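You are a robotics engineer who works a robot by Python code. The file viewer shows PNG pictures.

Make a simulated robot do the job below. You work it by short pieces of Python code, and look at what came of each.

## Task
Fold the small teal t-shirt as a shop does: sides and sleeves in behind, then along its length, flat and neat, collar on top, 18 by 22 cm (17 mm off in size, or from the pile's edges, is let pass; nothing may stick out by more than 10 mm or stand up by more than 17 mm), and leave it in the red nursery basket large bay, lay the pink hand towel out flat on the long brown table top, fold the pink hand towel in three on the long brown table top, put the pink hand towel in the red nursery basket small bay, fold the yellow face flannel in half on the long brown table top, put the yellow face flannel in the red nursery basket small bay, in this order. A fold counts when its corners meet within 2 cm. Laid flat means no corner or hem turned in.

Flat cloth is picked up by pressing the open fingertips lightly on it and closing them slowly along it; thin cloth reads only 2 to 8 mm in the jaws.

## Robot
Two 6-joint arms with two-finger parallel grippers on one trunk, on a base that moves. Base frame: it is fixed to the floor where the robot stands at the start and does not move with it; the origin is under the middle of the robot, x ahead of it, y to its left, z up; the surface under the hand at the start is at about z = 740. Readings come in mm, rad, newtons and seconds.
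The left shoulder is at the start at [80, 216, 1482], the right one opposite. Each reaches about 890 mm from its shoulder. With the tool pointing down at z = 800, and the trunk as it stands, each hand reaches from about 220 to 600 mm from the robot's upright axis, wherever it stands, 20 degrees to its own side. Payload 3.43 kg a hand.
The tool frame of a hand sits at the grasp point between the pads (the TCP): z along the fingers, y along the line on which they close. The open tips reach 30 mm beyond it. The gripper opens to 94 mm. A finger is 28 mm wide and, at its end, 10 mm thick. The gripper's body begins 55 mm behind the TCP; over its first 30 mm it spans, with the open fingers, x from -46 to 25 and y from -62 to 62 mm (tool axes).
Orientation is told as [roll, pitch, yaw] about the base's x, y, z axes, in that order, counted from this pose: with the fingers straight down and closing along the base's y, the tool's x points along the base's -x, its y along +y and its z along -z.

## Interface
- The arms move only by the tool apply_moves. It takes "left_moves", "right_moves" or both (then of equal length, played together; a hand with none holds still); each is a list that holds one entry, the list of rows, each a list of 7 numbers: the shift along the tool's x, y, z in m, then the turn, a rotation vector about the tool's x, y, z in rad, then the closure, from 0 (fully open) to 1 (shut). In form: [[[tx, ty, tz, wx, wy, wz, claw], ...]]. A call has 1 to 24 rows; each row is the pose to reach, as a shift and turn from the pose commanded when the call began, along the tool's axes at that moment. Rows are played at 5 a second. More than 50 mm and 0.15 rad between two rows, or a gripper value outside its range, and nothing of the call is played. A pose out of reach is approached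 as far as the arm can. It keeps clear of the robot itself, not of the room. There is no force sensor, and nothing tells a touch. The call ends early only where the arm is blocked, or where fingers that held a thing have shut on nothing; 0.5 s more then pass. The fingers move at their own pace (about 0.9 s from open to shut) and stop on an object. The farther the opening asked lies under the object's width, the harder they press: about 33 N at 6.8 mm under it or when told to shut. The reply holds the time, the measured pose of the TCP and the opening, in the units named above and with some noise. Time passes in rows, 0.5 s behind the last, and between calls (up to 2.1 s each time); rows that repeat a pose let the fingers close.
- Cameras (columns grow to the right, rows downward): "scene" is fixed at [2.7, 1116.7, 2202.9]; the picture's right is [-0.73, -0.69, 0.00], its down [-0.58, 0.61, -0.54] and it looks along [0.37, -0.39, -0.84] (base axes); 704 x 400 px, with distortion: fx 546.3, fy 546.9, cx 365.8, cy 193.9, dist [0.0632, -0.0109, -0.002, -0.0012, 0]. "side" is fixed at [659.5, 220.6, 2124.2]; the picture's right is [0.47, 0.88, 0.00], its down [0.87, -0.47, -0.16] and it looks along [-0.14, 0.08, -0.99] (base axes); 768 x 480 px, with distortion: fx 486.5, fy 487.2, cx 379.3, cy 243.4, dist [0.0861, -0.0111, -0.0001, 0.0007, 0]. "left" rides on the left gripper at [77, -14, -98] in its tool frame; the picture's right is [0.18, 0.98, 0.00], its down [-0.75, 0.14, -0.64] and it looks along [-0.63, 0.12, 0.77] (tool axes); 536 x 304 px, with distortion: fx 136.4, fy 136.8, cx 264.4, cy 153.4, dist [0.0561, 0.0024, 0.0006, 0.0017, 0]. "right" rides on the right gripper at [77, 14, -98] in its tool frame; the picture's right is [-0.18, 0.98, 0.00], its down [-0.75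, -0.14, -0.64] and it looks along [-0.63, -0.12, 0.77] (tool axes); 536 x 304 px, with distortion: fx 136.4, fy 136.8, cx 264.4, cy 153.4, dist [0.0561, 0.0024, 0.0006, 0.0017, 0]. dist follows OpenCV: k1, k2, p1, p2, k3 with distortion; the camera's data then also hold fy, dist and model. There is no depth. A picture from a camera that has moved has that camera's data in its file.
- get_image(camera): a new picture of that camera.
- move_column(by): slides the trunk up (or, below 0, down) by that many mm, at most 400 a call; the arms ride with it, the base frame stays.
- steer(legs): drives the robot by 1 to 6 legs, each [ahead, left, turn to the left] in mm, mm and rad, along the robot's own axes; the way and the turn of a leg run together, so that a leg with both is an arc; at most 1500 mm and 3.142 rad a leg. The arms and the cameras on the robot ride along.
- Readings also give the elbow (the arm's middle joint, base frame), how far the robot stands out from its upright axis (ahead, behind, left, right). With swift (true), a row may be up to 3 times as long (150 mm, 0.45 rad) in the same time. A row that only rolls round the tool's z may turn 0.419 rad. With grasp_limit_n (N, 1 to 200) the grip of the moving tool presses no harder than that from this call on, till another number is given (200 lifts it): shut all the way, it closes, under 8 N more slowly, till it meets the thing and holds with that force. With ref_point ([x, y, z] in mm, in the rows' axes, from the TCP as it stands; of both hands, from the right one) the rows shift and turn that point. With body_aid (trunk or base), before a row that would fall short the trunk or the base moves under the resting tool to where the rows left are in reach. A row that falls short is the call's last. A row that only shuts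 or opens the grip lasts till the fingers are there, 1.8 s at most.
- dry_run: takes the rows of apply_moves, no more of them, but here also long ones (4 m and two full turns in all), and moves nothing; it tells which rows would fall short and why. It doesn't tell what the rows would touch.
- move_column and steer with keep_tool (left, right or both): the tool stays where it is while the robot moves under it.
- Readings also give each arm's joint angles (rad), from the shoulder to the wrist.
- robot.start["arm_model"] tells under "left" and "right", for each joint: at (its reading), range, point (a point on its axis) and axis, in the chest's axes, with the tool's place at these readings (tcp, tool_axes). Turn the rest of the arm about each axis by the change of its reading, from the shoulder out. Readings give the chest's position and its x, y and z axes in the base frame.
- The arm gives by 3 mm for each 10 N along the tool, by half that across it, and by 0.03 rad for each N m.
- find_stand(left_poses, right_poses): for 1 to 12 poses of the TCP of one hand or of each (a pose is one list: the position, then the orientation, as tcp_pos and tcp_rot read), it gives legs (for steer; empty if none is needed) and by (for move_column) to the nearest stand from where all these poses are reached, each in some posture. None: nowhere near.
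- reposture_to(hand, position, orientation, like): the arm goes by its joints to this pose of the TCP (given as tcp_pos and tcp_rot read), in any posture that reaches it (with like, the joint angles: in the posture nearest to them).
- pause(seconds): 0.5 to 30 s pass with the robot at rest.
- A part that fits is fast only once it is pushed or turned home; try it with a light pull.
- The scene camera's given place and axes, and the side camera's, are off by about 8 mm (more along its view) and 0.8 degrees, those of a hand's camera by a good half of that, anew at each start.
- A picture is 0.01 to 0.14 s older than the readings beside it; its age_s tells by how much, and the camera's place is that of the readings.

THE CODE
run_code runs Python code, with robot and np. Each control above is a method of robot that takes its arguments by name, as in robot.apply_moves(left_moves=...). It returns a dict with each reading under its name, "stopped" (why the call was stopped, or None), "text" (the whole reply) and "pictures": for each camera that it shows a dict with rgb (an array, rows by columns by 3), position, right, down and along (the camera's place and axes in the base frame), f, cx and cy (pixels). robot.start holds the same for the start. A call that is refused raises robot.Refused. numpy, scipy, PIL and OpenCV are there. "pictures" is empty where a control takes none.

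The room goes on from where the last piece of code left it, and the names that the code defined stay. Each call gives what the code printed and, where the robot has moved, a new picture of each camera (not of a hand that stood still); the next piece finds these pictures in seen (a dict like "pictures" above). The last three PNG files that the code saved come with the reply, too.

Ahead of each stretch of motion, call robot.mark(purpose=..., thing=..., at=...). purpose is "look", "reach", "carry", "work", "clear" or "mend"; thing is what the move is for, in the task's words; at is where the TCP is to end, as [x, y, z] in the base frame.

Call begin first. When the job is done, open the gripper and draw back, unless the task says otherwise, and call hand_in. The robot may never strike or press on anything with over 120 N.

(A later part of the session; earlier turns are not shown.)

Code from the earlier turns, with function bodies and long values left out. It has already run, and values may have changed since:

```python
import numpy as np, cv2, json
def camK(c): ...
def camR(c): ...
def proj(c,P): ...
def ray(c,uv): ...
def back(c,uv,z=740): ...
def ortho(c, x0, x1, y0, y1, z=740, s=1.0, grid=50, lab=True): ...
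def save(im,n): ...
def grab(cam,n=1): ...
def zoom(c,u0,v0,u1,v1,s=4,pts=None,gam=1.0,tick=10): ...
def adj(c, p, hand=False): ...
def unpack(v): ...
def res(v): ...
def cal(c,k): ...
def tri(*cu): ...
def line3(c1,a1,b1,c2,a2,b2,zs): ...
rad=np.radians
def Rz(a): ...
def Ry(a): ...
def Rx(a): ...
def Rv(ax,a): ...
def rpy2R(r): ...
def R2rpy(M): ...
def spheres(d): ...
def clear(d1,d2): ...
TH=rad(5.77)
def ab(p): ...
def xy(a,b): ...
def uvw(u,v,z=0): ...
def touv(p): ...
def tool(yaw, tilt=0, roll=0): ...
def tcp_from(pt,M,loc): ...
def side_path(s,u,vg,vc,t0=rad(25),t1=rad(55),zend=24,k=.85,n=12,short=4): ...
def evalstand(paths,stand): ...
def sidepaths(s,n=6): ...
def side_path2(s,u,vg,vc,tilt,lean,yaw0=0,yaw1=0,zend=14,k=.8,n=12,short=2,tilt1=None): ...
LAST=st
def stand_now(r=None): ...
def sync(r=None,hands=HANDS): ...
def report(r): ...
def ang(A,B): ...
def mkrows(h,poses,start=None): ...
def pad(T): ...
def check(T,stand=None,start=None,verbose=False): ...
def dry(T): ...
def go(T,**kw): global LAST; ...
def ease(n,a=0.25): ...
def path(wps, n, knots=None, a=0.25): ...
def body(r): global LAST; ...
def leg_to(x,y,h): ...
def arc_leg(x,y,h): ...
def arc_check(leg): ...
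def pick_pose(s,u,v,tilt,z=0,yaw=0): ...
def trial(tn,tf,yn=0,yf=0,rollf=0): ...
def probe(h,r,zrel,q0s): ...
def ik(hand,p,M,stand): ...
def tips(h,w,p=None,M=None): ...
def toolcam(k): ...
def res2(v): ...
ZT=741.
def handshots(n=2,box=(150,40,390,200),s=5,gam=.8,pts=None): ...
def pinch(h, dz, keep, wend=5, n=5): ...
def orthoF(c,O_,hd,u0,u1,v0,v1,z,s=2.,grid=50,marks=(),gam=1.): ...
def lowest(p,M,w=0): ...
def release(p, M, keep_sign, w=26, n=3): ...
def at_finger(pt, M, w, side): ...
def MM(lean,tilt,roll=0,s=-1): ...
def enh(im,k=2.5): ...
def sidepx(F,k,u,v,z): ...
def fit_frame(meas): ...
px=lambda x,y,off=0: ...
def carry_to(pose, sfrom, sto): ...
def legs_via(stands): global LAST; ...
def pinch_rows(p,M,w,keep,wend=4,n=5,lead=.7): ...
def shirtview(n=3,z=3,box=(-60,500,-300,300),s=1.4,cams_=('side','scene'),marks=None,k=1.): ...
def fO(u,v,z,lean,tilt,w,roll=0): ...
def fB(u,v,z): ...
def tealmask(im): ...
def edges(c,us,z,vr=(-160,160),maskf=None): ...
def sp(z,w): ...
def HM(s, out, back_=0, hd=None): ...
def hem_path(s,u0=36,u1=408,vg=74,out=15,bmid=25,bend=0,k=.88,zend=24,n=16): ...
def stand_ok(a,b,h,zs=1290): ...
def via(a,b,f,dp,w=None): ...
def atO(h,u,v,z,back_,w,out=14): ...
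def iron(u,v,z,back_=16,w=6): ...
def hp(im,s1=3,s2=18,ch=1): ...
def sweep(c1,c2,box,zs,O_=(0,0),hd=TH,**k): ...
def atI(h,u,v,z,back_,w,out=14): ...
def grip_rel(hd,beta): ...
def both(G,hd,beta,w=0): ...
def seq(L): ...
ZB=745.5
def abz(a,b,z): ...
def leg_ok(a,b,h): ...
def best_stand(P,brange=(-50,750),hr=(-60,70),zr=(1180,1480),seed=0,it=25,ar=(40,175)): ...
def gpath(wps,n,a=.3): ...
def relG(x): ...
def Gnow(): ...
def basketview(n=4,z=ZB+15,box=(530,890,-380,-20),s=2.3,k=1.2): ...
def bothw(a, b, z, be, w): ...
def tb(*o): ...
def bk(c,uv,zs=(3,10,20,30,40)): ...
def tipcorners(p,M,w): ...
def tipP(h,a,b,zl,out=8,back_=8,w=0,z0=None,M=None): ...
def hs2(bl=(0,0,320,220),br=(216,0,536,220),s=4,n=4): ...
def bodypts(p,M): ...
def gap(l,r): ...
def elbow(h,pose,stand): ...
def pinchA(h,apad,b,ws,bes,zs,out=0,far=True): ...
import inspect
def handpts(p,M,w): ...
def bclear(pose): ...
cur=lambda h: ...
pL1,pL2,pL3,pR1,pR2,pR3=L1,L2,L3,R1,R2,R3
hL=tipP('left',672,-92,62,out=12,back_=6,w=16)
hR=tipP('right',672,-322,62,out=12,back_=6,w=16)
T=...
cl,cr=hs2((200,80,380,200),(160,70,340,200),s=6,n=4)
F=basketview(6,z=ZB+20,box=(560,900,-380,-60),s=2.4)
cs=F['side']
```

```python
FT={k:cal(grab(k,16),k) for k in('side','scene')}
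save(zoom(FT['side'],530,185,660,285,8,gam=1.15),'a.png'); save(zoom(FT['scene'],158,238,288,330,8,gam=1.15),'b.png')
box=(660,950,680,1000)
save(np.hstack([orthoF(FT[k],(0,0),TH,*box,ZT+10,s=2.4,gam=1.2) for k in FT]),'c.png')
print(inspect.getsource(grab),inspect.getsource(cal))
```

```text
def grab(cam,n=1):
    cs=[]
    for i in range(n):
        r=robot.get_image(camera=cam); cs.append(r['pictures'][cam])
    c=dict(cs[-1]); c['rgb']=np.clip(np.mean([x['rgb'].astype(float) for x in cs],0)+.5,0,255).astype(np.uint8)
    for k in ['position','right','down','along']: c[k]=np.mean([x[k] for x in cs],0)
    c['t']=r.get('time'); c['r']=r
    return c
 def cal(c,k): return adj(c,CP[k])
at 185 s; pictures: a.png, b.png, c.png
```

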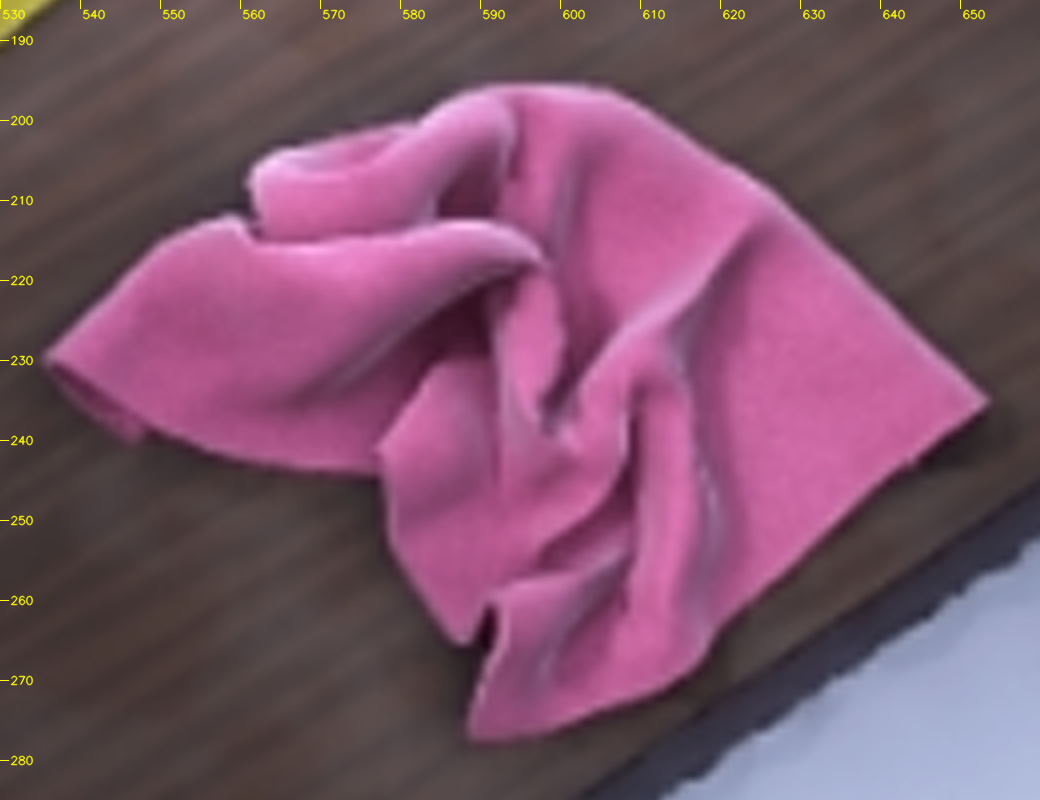

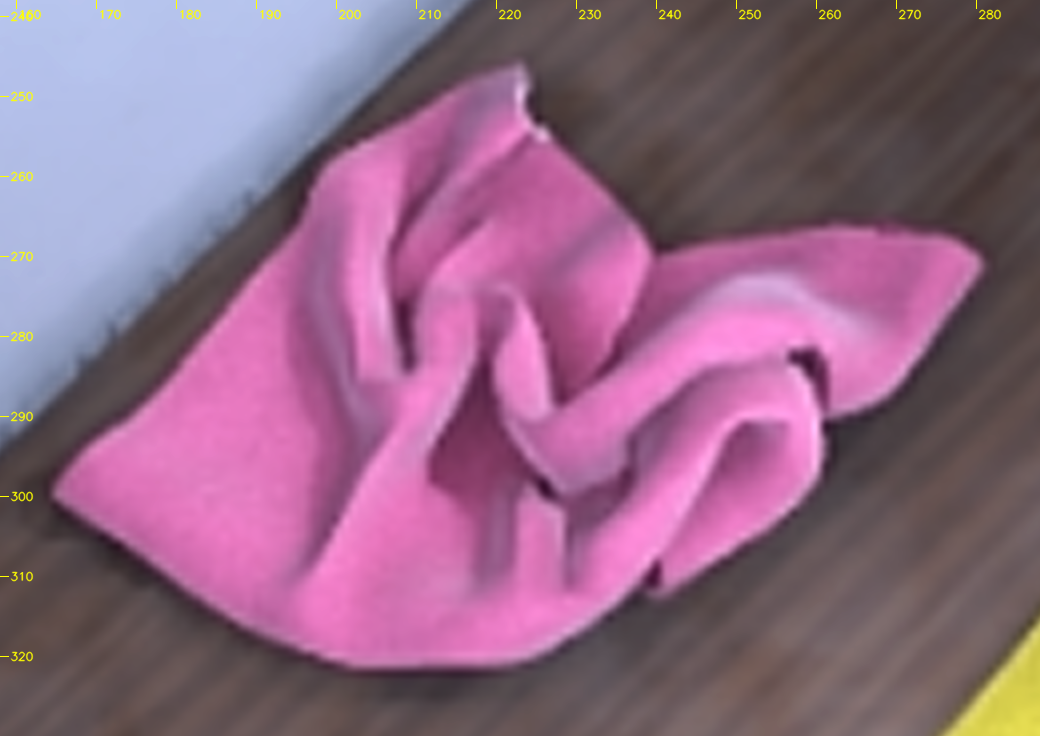

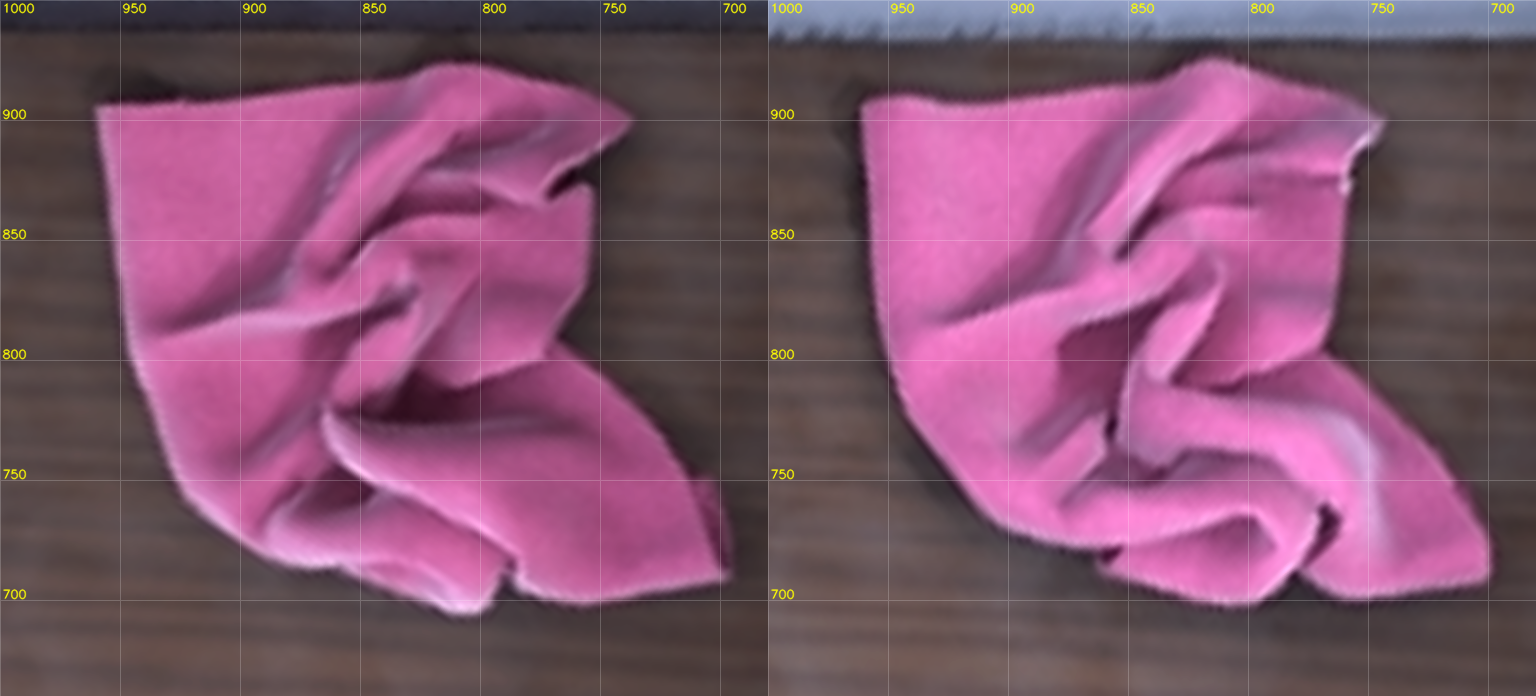

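```python
Sd,Sc=FT['side'],FT['scene']
def tt(*o):
    X_=tri(*o); X_=X_[0] if isinstance(X_,tuple) else X_
    return np.round(ab(X_),1).tolist(),round(float(X_[2]-ZT),1),[round(float(np.linalg.norm(proj(c,X_)-np.array(uv))),1) for c,uv in o]
for k,(u,v) in {'A':((653.7,235),(164.3,299.8)),'B':((588.3,277.3),(223.3,245.8)),'ridge far':((615,269),(199,258)),'B next':((591.5,259.8),(222.5,253)),'low':((587.5,265.5),(226,255.5)),'C?':((535.5,230),(281,271)),'mid':((577,243),(239.5,270)),'loop':((561,207),(260.5,297)),'peak':((597.5,217),(226,298))}.items():
    print(k,tt((Sd,u),(Sc,v)))
for k,uv in {'D?':(240.5,312.5),'A':(164.3,299.8)}.items(): print(k,ab(back(Sc,uv,ZT+2)).round())
print(ab(back(Sd,(547,240.3),ZT+2)).round())
# flannel check for calibration height
save(zoom(Sd,430,95,565,225,7),'a.png'); save(zoom(Sc,265,260,410,400,7),'b.png')
```

```text
A ([906.2, 961.1], 9.7, [0.2, 0.2])
B ([902.7, 740.0], 1.6, [0.6, 0.5])
ridge far ([924.5, 812.9], 9.5, [1.0, 0.8])
B next ([866.4, 765.3], 34.9, [1.8, 1.6])
low ([874.1, 758.5], 1.5, [0.2, 0.2])
C? ([710.2, 698.8], 4.2, [0.1, 0.1])
mid ([805.5, 770.5], 9.8, [0.1, 0.1])
loop ([697.0, 795.7], 15.0, [0.3, 0.3])
peak ([774.0, 858.2], 18.5, [1.4, 1.3])
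D? [[715. 860.]]
A [[911. 961.]]
[[753. 708.]]
at 185 s; pictures: a.png, b.png
```

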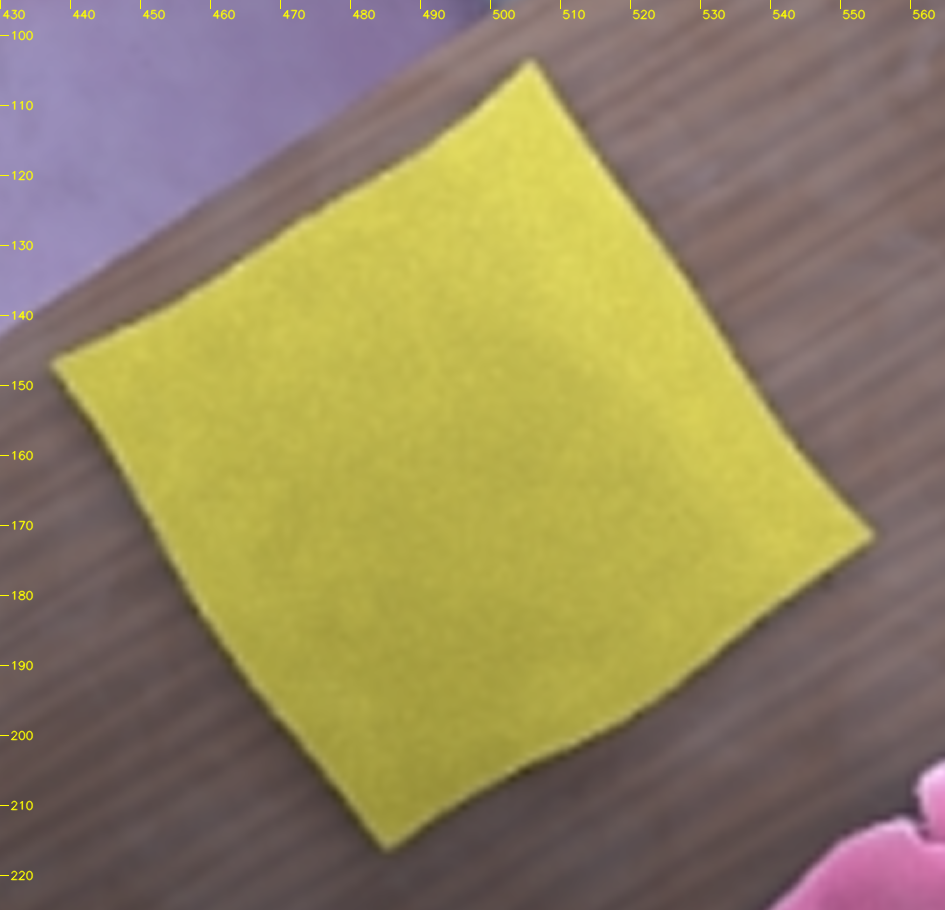

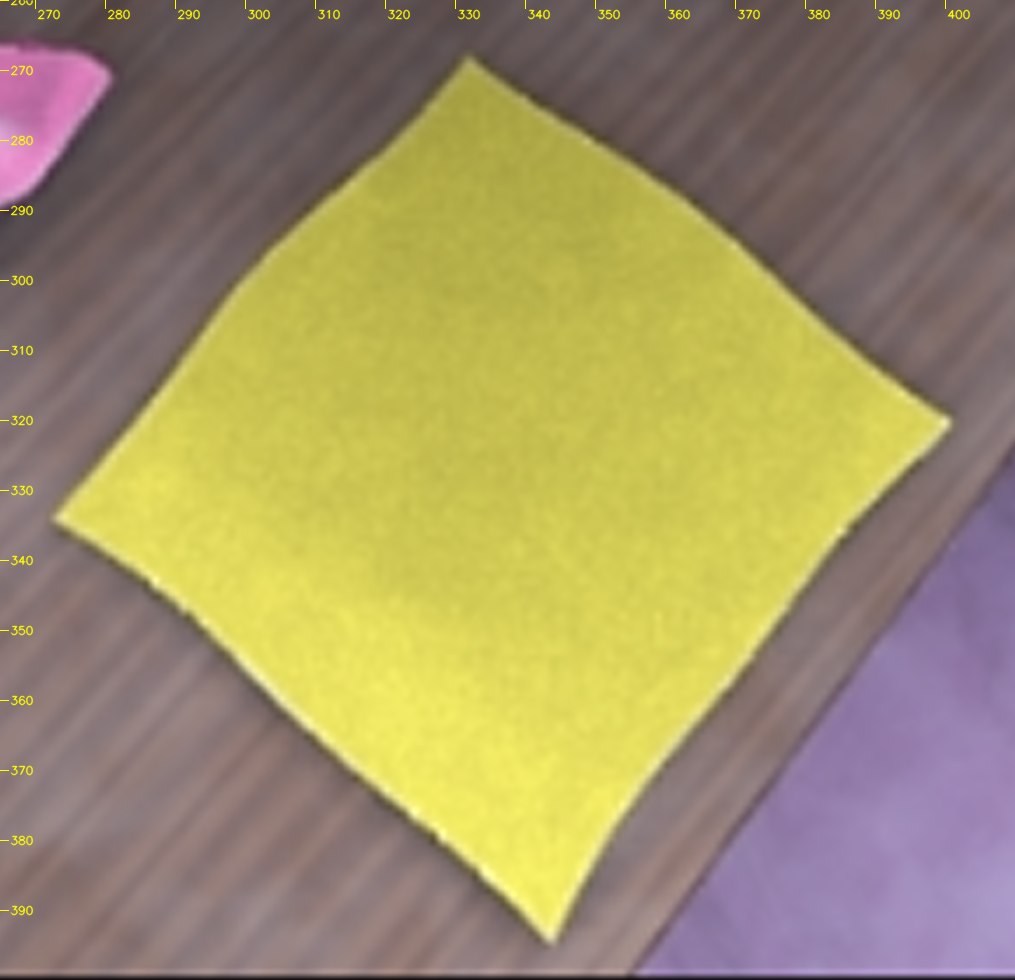

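```python
def TM(lean,yaw=0,roll=0):
    # closing along b, camera towards robot; lean>0 wrist towards the robot; yaw relative to the table frame; roll>0 wrist leans to +b
    return Rz(TH+rad(yaw))@Rx(-rad(roll))@tool(0,rad(lean))
def cP(a,b,zl,M,w,z0=None):
    # pose with the near (camera side) tip corner midway between the pads at a,b; lowest corner zl above z0
    z0=ZT if z0 is None else z0
    p=abz(a,b,z0+zl)-M@np.array([14,0,30.])
    return (p+np.array([0,0,z0+zl-tipcorners(p,M,w)[:,2].min()]),M,w)
print(TM(20).round(2))
for lean in (12,18,24):
    gA=cP(888,935,0,TM(lean,0),32); gB=cP(902,768,0,TM(lean,-8),32)
    Pq={'left':[gA[:2]],'right':[gB[:2]]}
    print(lean,best_stand(Pq,brange=(500,800),hr=(-20,50),zr=(1080,1400),it=25,ar=(60,185)),gap(gA,gB))
print(LAST['trunk travel left (down, up)'])
```

```text
[[-0.93 -0.1   0.34]
 [-0.09  0.99  0.03]
 [-0.34  0.   -0.94]]
12 (np.float64(38.3), array([ 176.,  688.,   16., 1095.]), array([ 0.17, 23.29]), 57, 69) 38
18 (np.float64(36.7), array([ 180.,  683.,   15., 1156.]), array([ 0.18, 21.73]), 44, 71) 36
24 (np.float64(35.2), array([ 159.,  683.,   16., 1155.]), array([ 0.19, 20.19]), 65, 82) 34
[-611.0, 229.0]
at 185 s; pictures: none, as the robot has not moved
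```

```python
ST1=(*xy(172,690),rad(14),1140.)
gA=cP(888,935,0,TM(16,0),34); gB=cP(902,768,0,TM(16,-8),34)
print(evalstand({'left':[gA[:2]],'right':[gB[:2]]},ST1),stand_ok(172,690,rad(14),1140),stand_ok(172,690,rad(14),1280),leg_ok(172,690,rad(14)))
preA=cP(800,945,75,TM(14,0),34); preB=cP(810,745,75,TM(14,-6),34)
print(evalstand({'left':[preA[:2]],'right':[preB[:2]]},ST1))
now=stand_now()
cA=carry_to(preA,ST1,now); cB=carry_to(preB,ST1,now)
print(ab(cA[0]),cA[0][2]-ZT,ab(cB[0]),cB[0][2]-ZT)
T={'left':path([cur('left'),via(cur('left'),cA,.2,(0,0,35)),cA],13),'right':path([cur('right'),via(cur('right'),cB,.15,(0,0,45)),cB],13)}
check(T); print([bclear(p) for p in T['left']],[bclear(p) for p in T['right']],[gap(l,r) for l,r in zip(T['left'],T['right'])])
legs,trace=legs_via([(*xy(150,690),rad(14))])
print(stand_ok(150,690,rad(14),1280))
```

```text
(np.float64(0.1079798655745079), np.float64(22.25046161602613)) 52.81054161970326 35.59961705954771 68.81419445848314
(np.float64(0.03197888982362196), np.float64(54.612576426207625))
[833.695  49.826] 247.19577832667528 [ 791.455 -146.592] 247.19577832667528
rows 13 margin {'left': -0.01, 'right': -0.03} clear 55 step 34.8 0.172
[28.2, 33.9, 52.6, 66.5, 80.8, 94.3, 107.1, 118.8, 129.2, 138.1, 145.3, 149.3, 151.1] [29.8, 56.9, 82.9, 102.5, 121.0, 138.5, 155.2, 156.6, 157.7, 157.3, 153.9, 151.3, 149.8] [166, 152, 132, 115, 100, 88, 79, 73, 71, 71, 74, 76, 72]
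legs [[4.33, 724.62, 0.26]] cord clearance 22 a range 150.0 176.0
57.599617059547654
at 185 s; pictures: none, as the robot has not moved
```

```python
ST1=(*xy(170,690),rad(14),1160.)
print(evalstand({'left':[gA[:2]],'right':[gB[:2]]},ST1),stand_ok(170,690,rad(14),1160))
preA=cP(830,945,65,TM(24,0),34); preB=cP(840,750,65,TM(24,-6),34)
print(evalstand({'left':[preA[:2]],'right':[preB[:2]]},ST1))
cA=carry_to(preA,ST1,now); cB=carry_to(preB,ST1,now)
print(ab(cA[0]),cA[0][2]-ZT,ab(cB[0]),cB[0][2]-ZT)
T={'left':path([cur('left'),via(cur('left'),cA,.3,(0,0,15)),cA],16),'right':path([cur('right'),via(cur('right'),cB,.25,(0,0,20)),cB],16)}
check(T,verbose=True); print([bclear(p) for p in T['left']],[bclear(p) for p in T['right']],[gap(l,r) for l,r in zip(T['left'],T['right'])])
legs,trace=legs_via([(*xy(140,250),rad(14)),(*xy(170,690),rad(14))])
print([round(stand_ok(*ab(np.array(t_[:2])),t_[2],1280)) for t_ in trace])
print([round(ab(carry_to(cA,now,t_)[0])[0]) for t_ in trace])
```

```text
(np.float64(0.060486929041085206), np.float64(22.25046161602613)) 51.97357603286446
(np.float64(0.2675338365590483), np.float64(47.66191137444598))
[859.064  43.038] 217.8006767323393 [ 818.302 -147.979] 217.8006767323393
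0 [-0.38  0.3   1.71  0.14 -1.81 -1.01] 0.2 [ 0.13  0.32  1.68  0.25 -1.93 -1.68] 0.08 145
1 [-0.36  0.31  1.72  0.14 -1.81 -0.96] 0.19 [ 0.11  0.33  1.7   0.25 -1.93 -1.57] 0.08 144
2 [-0.33  0.33  1.73  0.14 -1.82 -0.9 ] 0.18 [ 0.08  0.34  1.72  0.25 -1.92 -1.41] 0.09 142
3 [-0.3   0.35  1.73  0.14 -1.83 -0.84] 0.18 [ 0.05  0.36  1.74  0.24 -1.91 -1.24] 0.1 141
4 [-0.28  0.37  1.73  0.13 -1.83 -0.77] 0.17 [ 0.01  0.37  1.75  0.22 -1.89 -1.07] 0.12 135
5 [-0.25  0.39  1.73  0.13 -1.83 -0.7 ] 0.18 [-0.03  0.39  1.76  0.19 -1.87 -0.91] 0.14 124
6 [-0.23  0.42  1.72  0.12 -1.82 -0.63] 0.18 [-0.07  0.4   1.76  0.16 -1.85 -0.74] 0.16 113
7 [-0.21  0.44  1.7   0.12 -1.82 -0.56] 0.19 [-0.11  0.43  1.75  0.11 -1.83 -0.58] 0.18 103
8 [-0.19  0.47  1.69  0.11 -1.81 -0.48] 0.2 [-0.15  0.45  1.73  0.06 -1.81 -0.41] 0.19 92
9 [-0.17  0.49  1.67  0.1  -1.8  -0.41] 0.21 [-0.19  0.48  1.7   0.01 -1.8  -0.25] 0.21 83
10 [-0.15  0.52  1.64  0.08 -1.79 -0.34] 0.22 [-0.23  0.51  1.67 -0.04 -1.79 -0.09] 0.22 74
11 [-0.13  0.54  1.62  0.07 -1.77 -0.27] 0.23 [-0.27  0.55  1.62 -0.1  -1.78  0.07] 0.23 66
12 [-0.11  0.57  1.58  0.05 -1.76 -0.19] 0.25 [-0.31  0.59  1.56 -0.15 -1.77  0.23] 0.24 59
13 [-0.1   0.6   1.55  0.04 -1.74 -0.13] 0.27 [-0.34  0.63  1.5  -0.2  -1.75  0.37] 0.25 53
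14 [-0.09  0.61  1.53  0.03 -1.73 -0.08] 0.28 [-0.36  0.66  1.45 -0.23 -1.75  0.47] 0.26 50
15 [-0.09  0.62  1.51  0.02 -1.72 -0.05] 0.29 [-0.37  0.68  1.42 -0.24 -1.74  0.54] 0.27 48
rows 16 margin {'left': 0.17, 'right': 0.08} clear 48 step 21.7 0.141
[28.2, 23.3, 22.0, 28.5, 36.6, 45.2, 54.1, 63.2, 72.4, 81.5, 90.3, 98.8, 106.9, 113.5, 118.0, 120.5] [25.5, 34.2, 48.0, 64.1, 78.8, 93.1, 107.4, 118.9, 118.4, 118.9, 120.2, 119.8, 118.5, 116.2, 113.9, 112.6] [169, 158, 144, 129, 115, 103, 93, 84, 78, 73, 70, 69, 69, 70, 69, 64]
legs [[-11.39, 283.53, 0.26], [92.68, 431.17, 0.0]] cord clearance 37 a range 140.0 170.0
[39, 39, 39, 39, 39, 39, 40, 41, 42, 43, 45, 47, 48, 51, 53, 55, 58, 61, 64, 68, 66, 65, 63, 62, 60, 59, 57, 56, 54, 53, 51, 50, 48, 47, 45, 44, 42, 41, 39, 38]
[859, 859, 858, 857, 856, 854, 852, 850, 848, 845, 842, 838, 835, 831, 827, 822, 817, 812, 806, 801, 802, 804, 805, 807, 808, 810, 811, 813, 814, 816, 817, 819, 820, 822, 823, 825, 826, 828, 829, 831]
at 185 s; pictures: none, as the robot has not moved
```

```python
ST1=(*xy(170,690),rad(14),1148.)
cA=carry_to(preA,ST1,now); cB=carry_to(preB,ST1,now)
T={'left':path([cur('left'),via(cur('left'),cA,.3,(0,0,15)),cA],16),'right':path([cur('right'),via(cur('right'),cB,.25,(0,0,20)),cB],16)}
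check(T)
robot.mark(purpose='reach',thing='pink hand towel',at=[float(x) for x in preA[0]])
r=go(T)
if not r['stopped']:
    legs,trace=legs_via([(*xy(140,250),rad(14)),(*xy(170,690),rad(14))])
    body(robot.steer(legs=legs))
    s_=stand_now(); print(ab(np.array(s_[:2])),np.degrees(s_[2]),stand_ok(*ab(np.array(s_[:2])),s_[2],s_[3]))
    if not LAST['stopped']: body(robot.move_column(by=1148-stand_now()[3]))
    cl,cr=hs2((140,20,400,220),(140,20,400,220),s=4,n=4)
```

```text
rows 16 margin {'left': 0.17, 'right': 0.08} clear 48 step 22.2 0.141
t 188.8 stopped None stand [ 157.6    -16.7     -0.017 1279.7  ]
  left [849.7 129.7 971.1] err [-0.7  0.5  0.3] [-0.002  0.    -0.001] w 33.2 q [-0.086, 0.637, 0.0, 1.531, 0.026, -1.749, -0.049]
  right [829.5 -64.7 972.2] err [0.5 0.3 1.4] [0.001 0.005 0.001] w 33.3 q [-0.37, 0.695, 0.0, 1.429, -0.239, -1.773, 0.527]
legs [[-11.51, 283.44, 0.26], [92.68, 431.17, 0.0]] cord clearance 37 a range 140.0 170.0
t 193.1 stopped None stand [ 100.4    707.3      0.245 1279.7  ]
  left [ 731.  1026.7  969.9] err [0. 0. 0.] [0. 0. 0.] w 33.2 q [-0.086, 0.637, 0.0, 1.531, 0.026, -1.749, -0.049]
  right [761.3 833.5 971.8] err [0. 0. 0.] [0. 0. 0.] w 33.3 q [-0.372, 0.689, 0.0, 1.436, -0.243, -1.772, 0.525]
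[96.8, 704.7, 0.247] [-611.0, 229.0]
[171.    693.623] 14.027905898207525 36.66236942429225
t 195.2 stopped None stand [ 100.     702.9      0.245 1148.3  ]
  left [ 730.8 1023.3  839.8] err [0. 0. 0.] [0. 0. 0.] w 33.2 q [-0.086, 0.637, 0.0, 1.531, 0.026, -1.749, -0.049]
  right [760.9 829.6 841.5] err [0. 0. 0.] [0. 0. 0.] w 33.3 q [-0.37, 0.689, 0.0, 1.44, -0.241, -1.773, 0.525]
[99.5, 701.7, 0.244] [-480.0, 360.0]
at 195 s; pictures: scene, right, left, side, a.png, b.png
```

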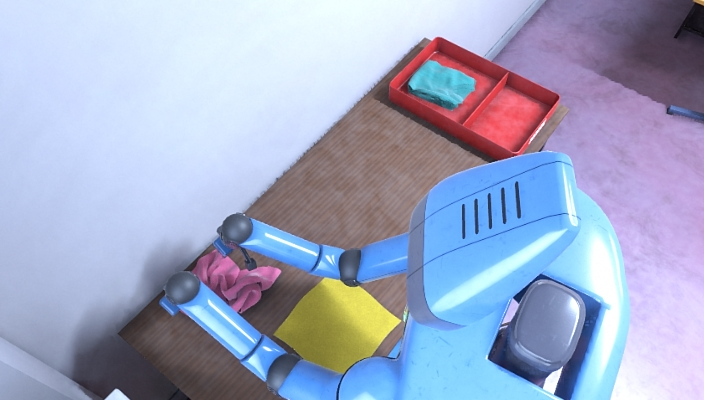

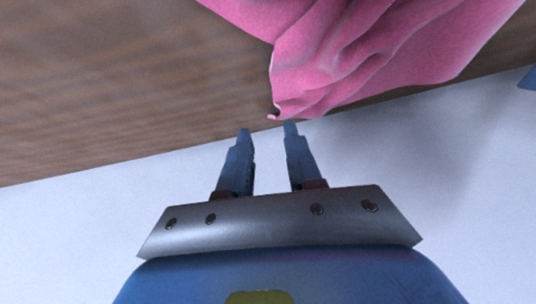

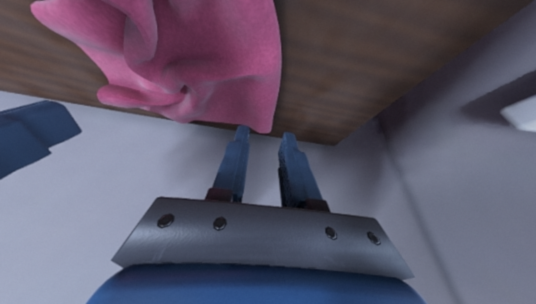

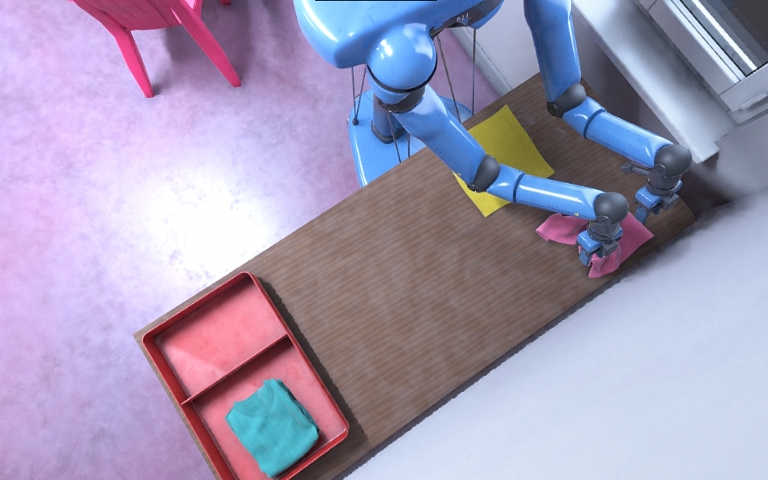

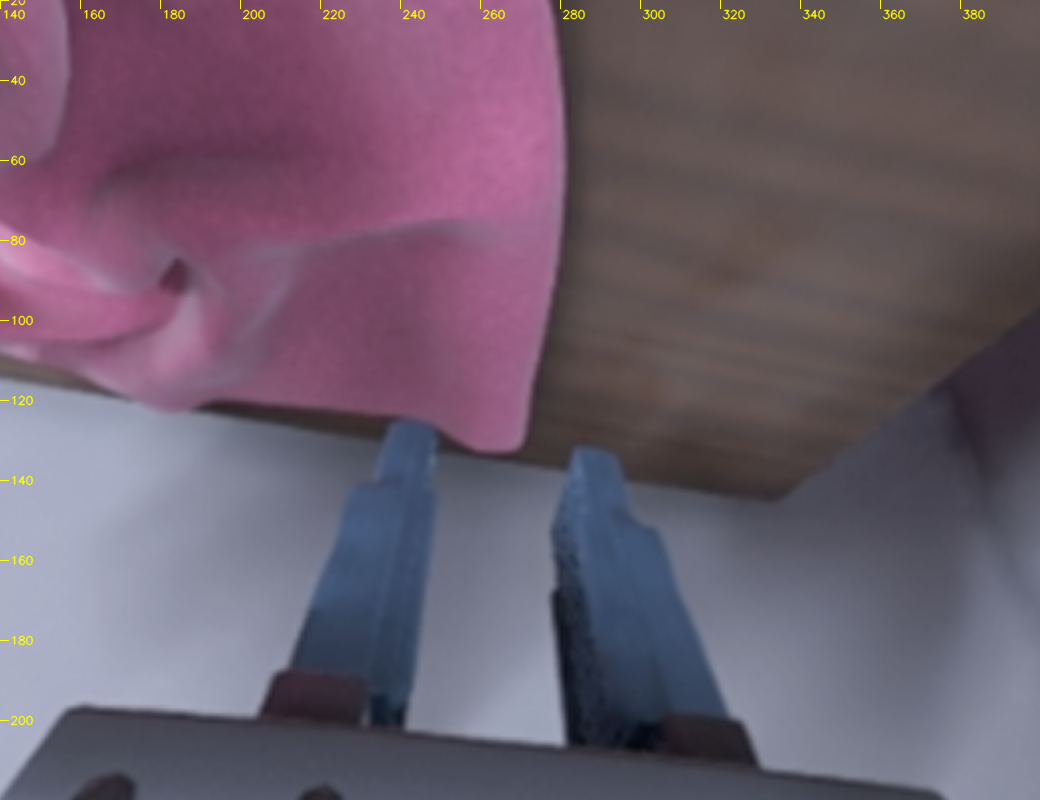

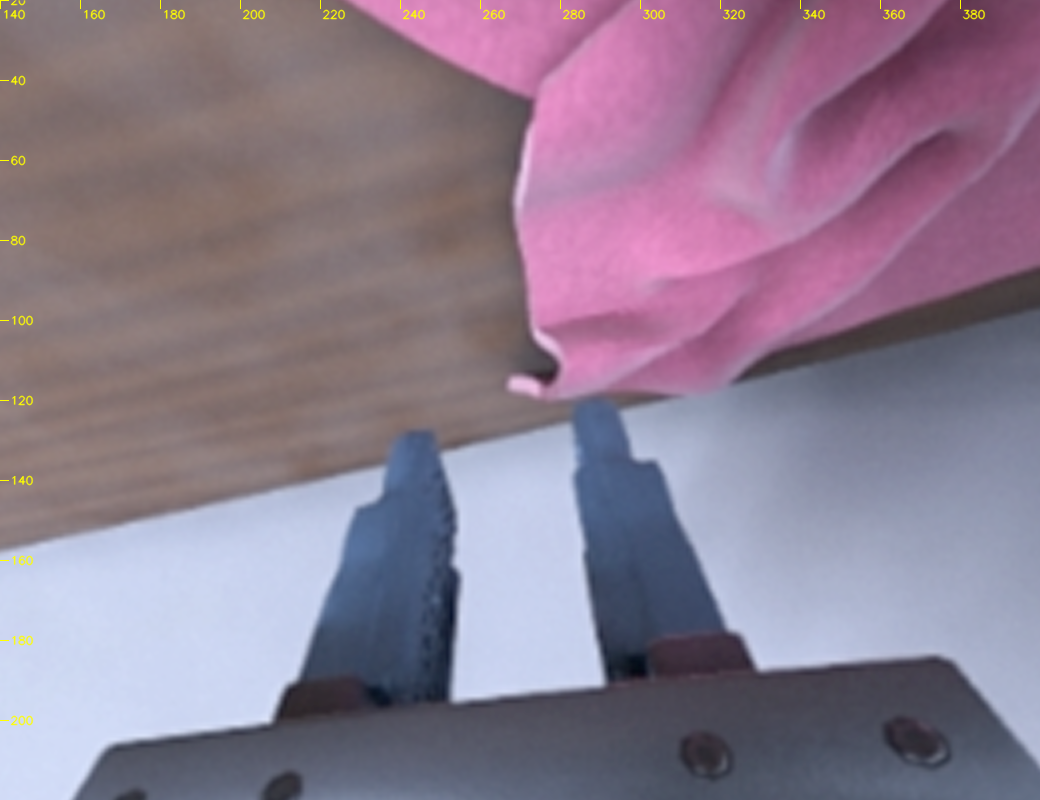

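```python
print('A',tt((cl,(271,131.5)),(Sd,(653.7,235))),tt((cl,(271,131.5)),(Sd,(653.7,235)),(Sc,(164.3,299.8))))
print('B',tt((cr,(266.5,116.3)),(Sd,(588.3,277.3))),tt((cr,(266.5,116.3)),(Sd,(588.3,277.3)),(Sc,(223.3,245.8))))
print('ridge',tt((cr,(276,119.5)),(Sd,(591.5,259.8))))
def bt(c,uv,zs=(2,10,20,30)): return [(z,np.round(ab(back(c,uv,ZT+z))).astype(int).tolist()) for z in zs]
print('A side',bt(cl,(277,95),(2,6)),'A far',bt(cl,(240,124),(2,6)))
print('low',bt(cr,(273,103),(2,6)))
save(np.hstack([orthoF(Sd,(0,0),TH,840,940,715,825,ZT+4,s=5,grid=20,gam=1.3),orthoF(Sc,(0,0),TH,840,940,715,825,ZT+4,s=5,grid=20,gam=1.3)]),'c.png')
save(zoom(cr,250,85,340,135,11,gam=1.3),'b.png'); save(zoom(cl,60,60,200,140,7,gam=0.9),'a.png')
```

```text
A ([905.7, 960.8], 12.6, [1.0, 0.7]) ([905.8, 961.2], 12.2, [1.0, 0.7, 0.2])
B ([901.2, 738.4], 4.4, [0.4, 0.2]) ([902.3, 739.4], 3.2, [0.6, 0.6, 0.6])
ridge ([861.0, 757.0], 48.6, [0.6, 0.3])
A side [(2, [[844, 956]]), (6, [[840, 955]])] A far [(2, [[915, 909]]), (6, [[910, 910]])]
low [(2, [[881, 754]]), (6, [[877, 755]])]
at 195 s; pictures: c.png, b.png, a.png
```

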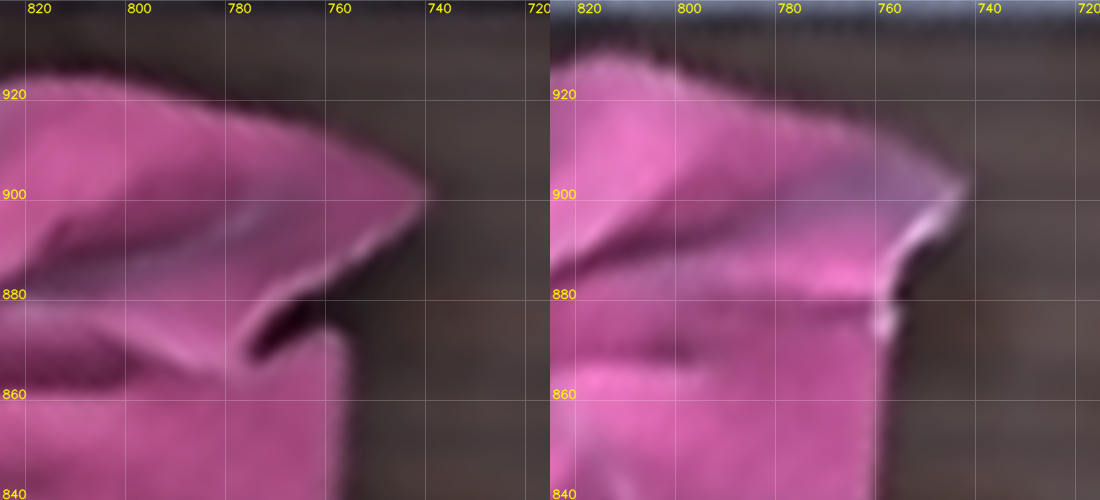

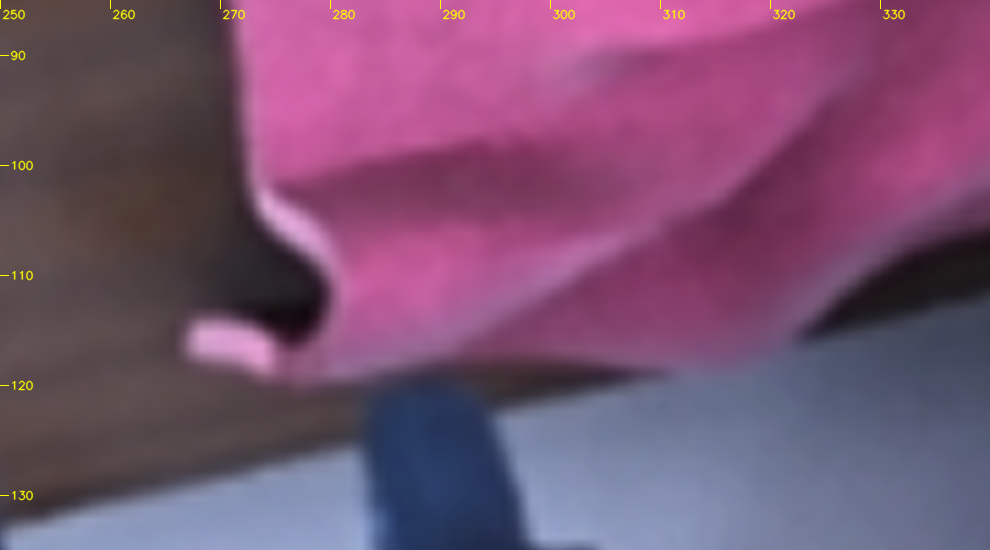

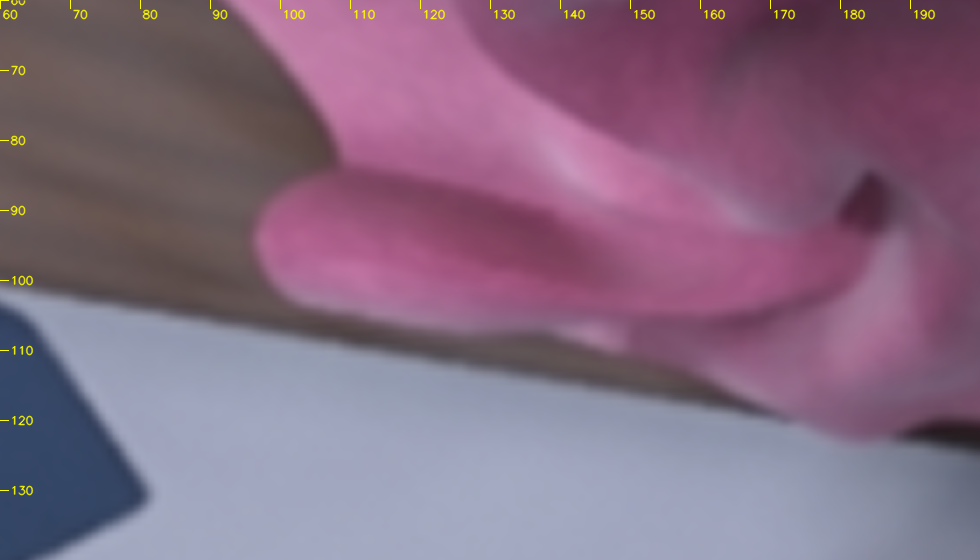

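```python
MA,MB=TM(17,0),TM(17,-10)
gA=cP(890,932,-1.5,MA,34); gB=cP(901,770,-1.5,MB,34)
T={'left':path([cur('left'),cP(878,934,38,TM(19,0),34),cP(889,932,8,MA,34)],6)+[cP(890,932,2,MA,34),gA],
   'right':path([cur('right'),cP(885,767,60,TM(20,-9),34),cP(900,770,10,MB,34)],6)+[cP(901,770,2,MB,34),gB]}
check(T); print([gap(l,r) for l,r in zip(T['left'],T['right'])],[ab(handpts(*p)[:,:2])[:,0].max().round() for p in T['right']])
rr=robot.dry_run(**{h+'_moves':[mkrows(h,T[h])] for h in T}); print(rr['text'])
if 'every row' in rr['text']:
    robot.mark(purpose='reach',thing='pink hand towel',at=[float(x) for x in gA[0]])
    r=go(T); cl,cr=hs2((190,70,340,190),(190,70,340,190),s=6,n=3)
```

```text
rows 8 margin {'left': 0.22, 'right': 0.09} clear 17 step 23.0 0.036
[56, 44, 36, 32, 30, 30, 30, 30] [np.float64(882.0), np.float64(906.0), np.float64(922.0), np.float64(933.0), np.float64(941.0), np.float64(943.0), np.float64(944.0), np.float64(944.0)]
every row is in reach
t 197.0 stopped None stand [  98.3    702.4      0.245 1148.6  ]
  left [ 795.8 1017.   776.7] err [-0.6 -0.2  4.4] [ 0.002 -0.005 -0.   ] w 33.2 q [-0.115, 0.857, 0.0, 0.929, 0.007, -1.487, -0.028]
  right [823.4 856.9 776.2] err [-0.2  0.6  3.9] [-0.001 -0.007  0.001] w 33.3 q [-0.333, 0.96, 0.0, 0.726, -0.183, -1.447, 0.653]
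at 197 s; pictures: scene, right, left, side, a.png, b.png
```

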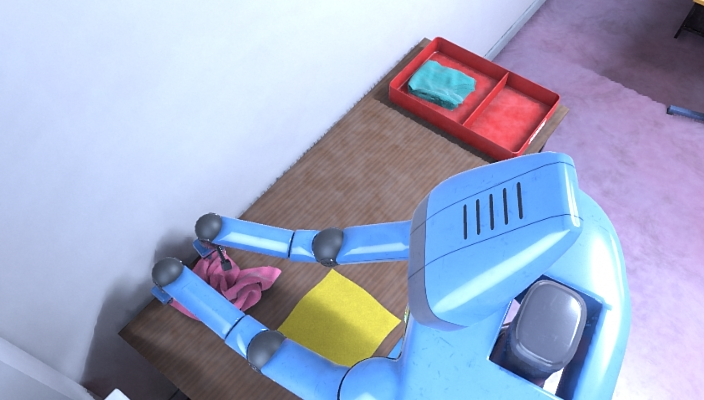

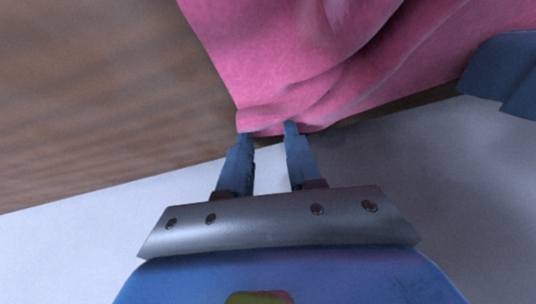

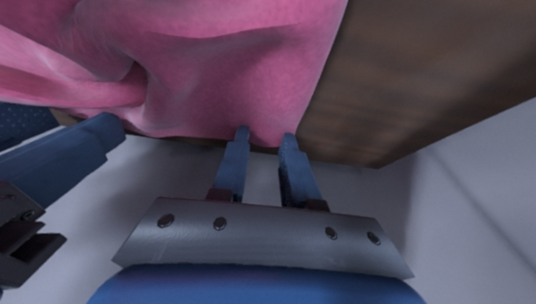

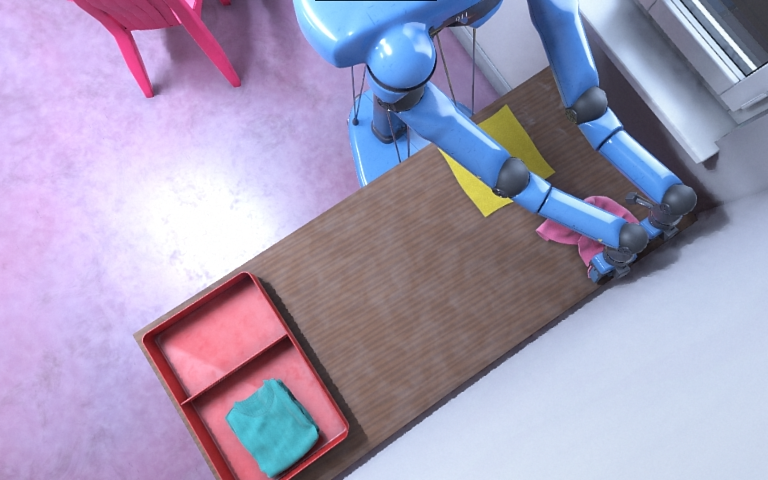

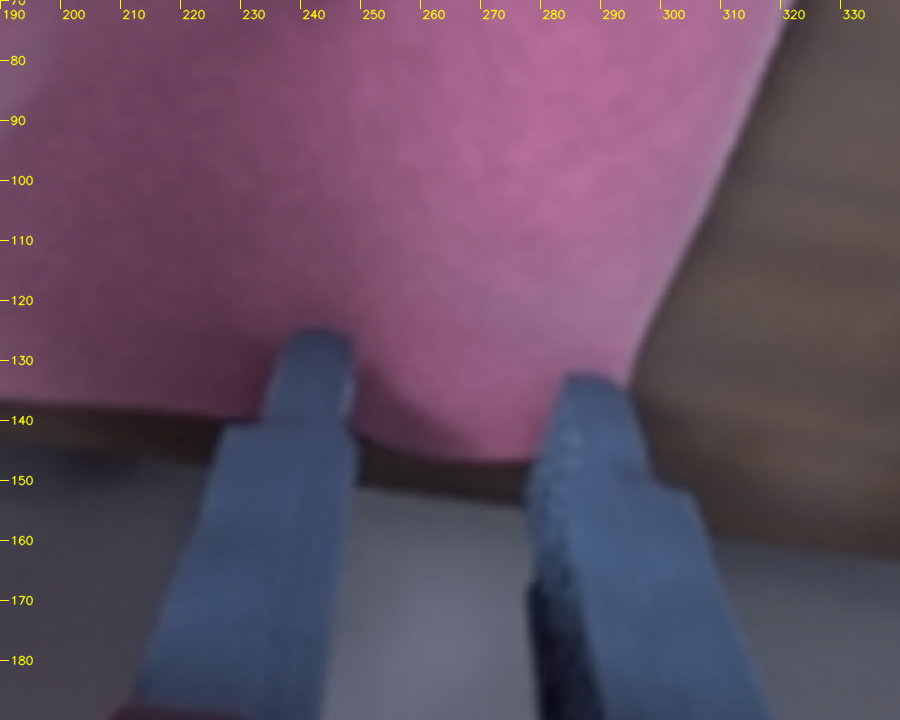

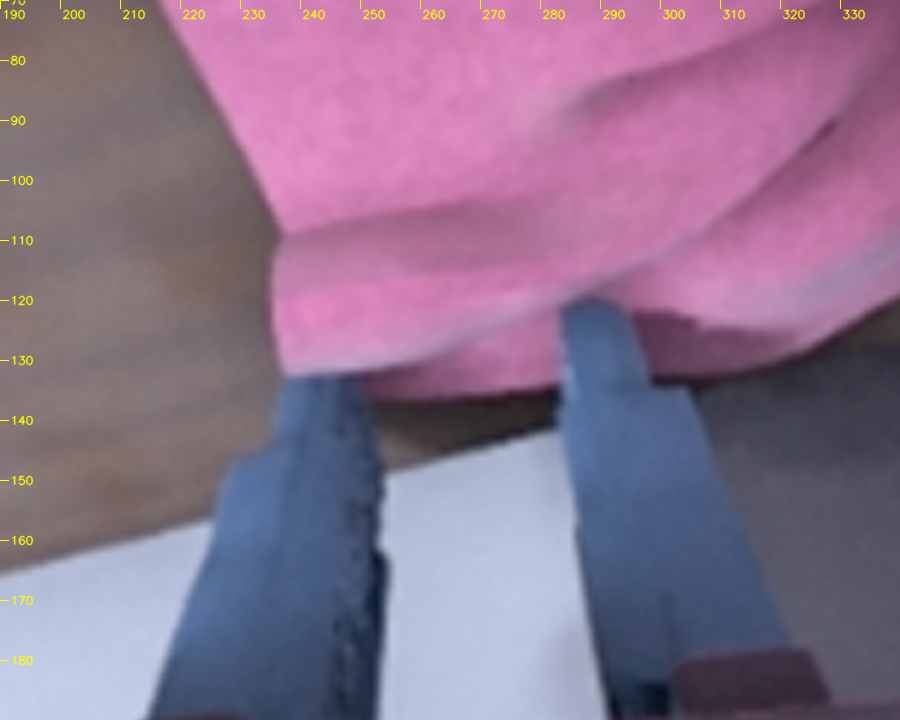

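```python
ws=[27,20,14,8,0,0]
T={'left':[cP(890,932,-1,MA,w) for w in ws],'right':[cP(901,770,-1,MB,w) for w in ws]}
r=go(T); cl,cr=hs2((190,70,340,190),(190,70,340,190),s=6,n=3)
```

```text
t 200.6 stopped None stand [  98.7    702.5      0.245 1148.3  ]
  left [ 797.  1014.8  778.3] err [ 0.6 -2.4  5.5] [-0.008 -0.009 -0.004] w 6.1 q [-0.115, 0.859, 0.0, 0.934, 0.017, -1.489, -0.03]
  right [822.8 859.6 776.6] err [-0.8  3.3  3.8] [ 0.011 -0.008 -0.007] w 3.2 q [-0.335, 0.956, 0.0, 0.735, -0.176, -1.445, 0.663]
at 201 s; pictures: scene, right, left, side, a.png, b.png
```

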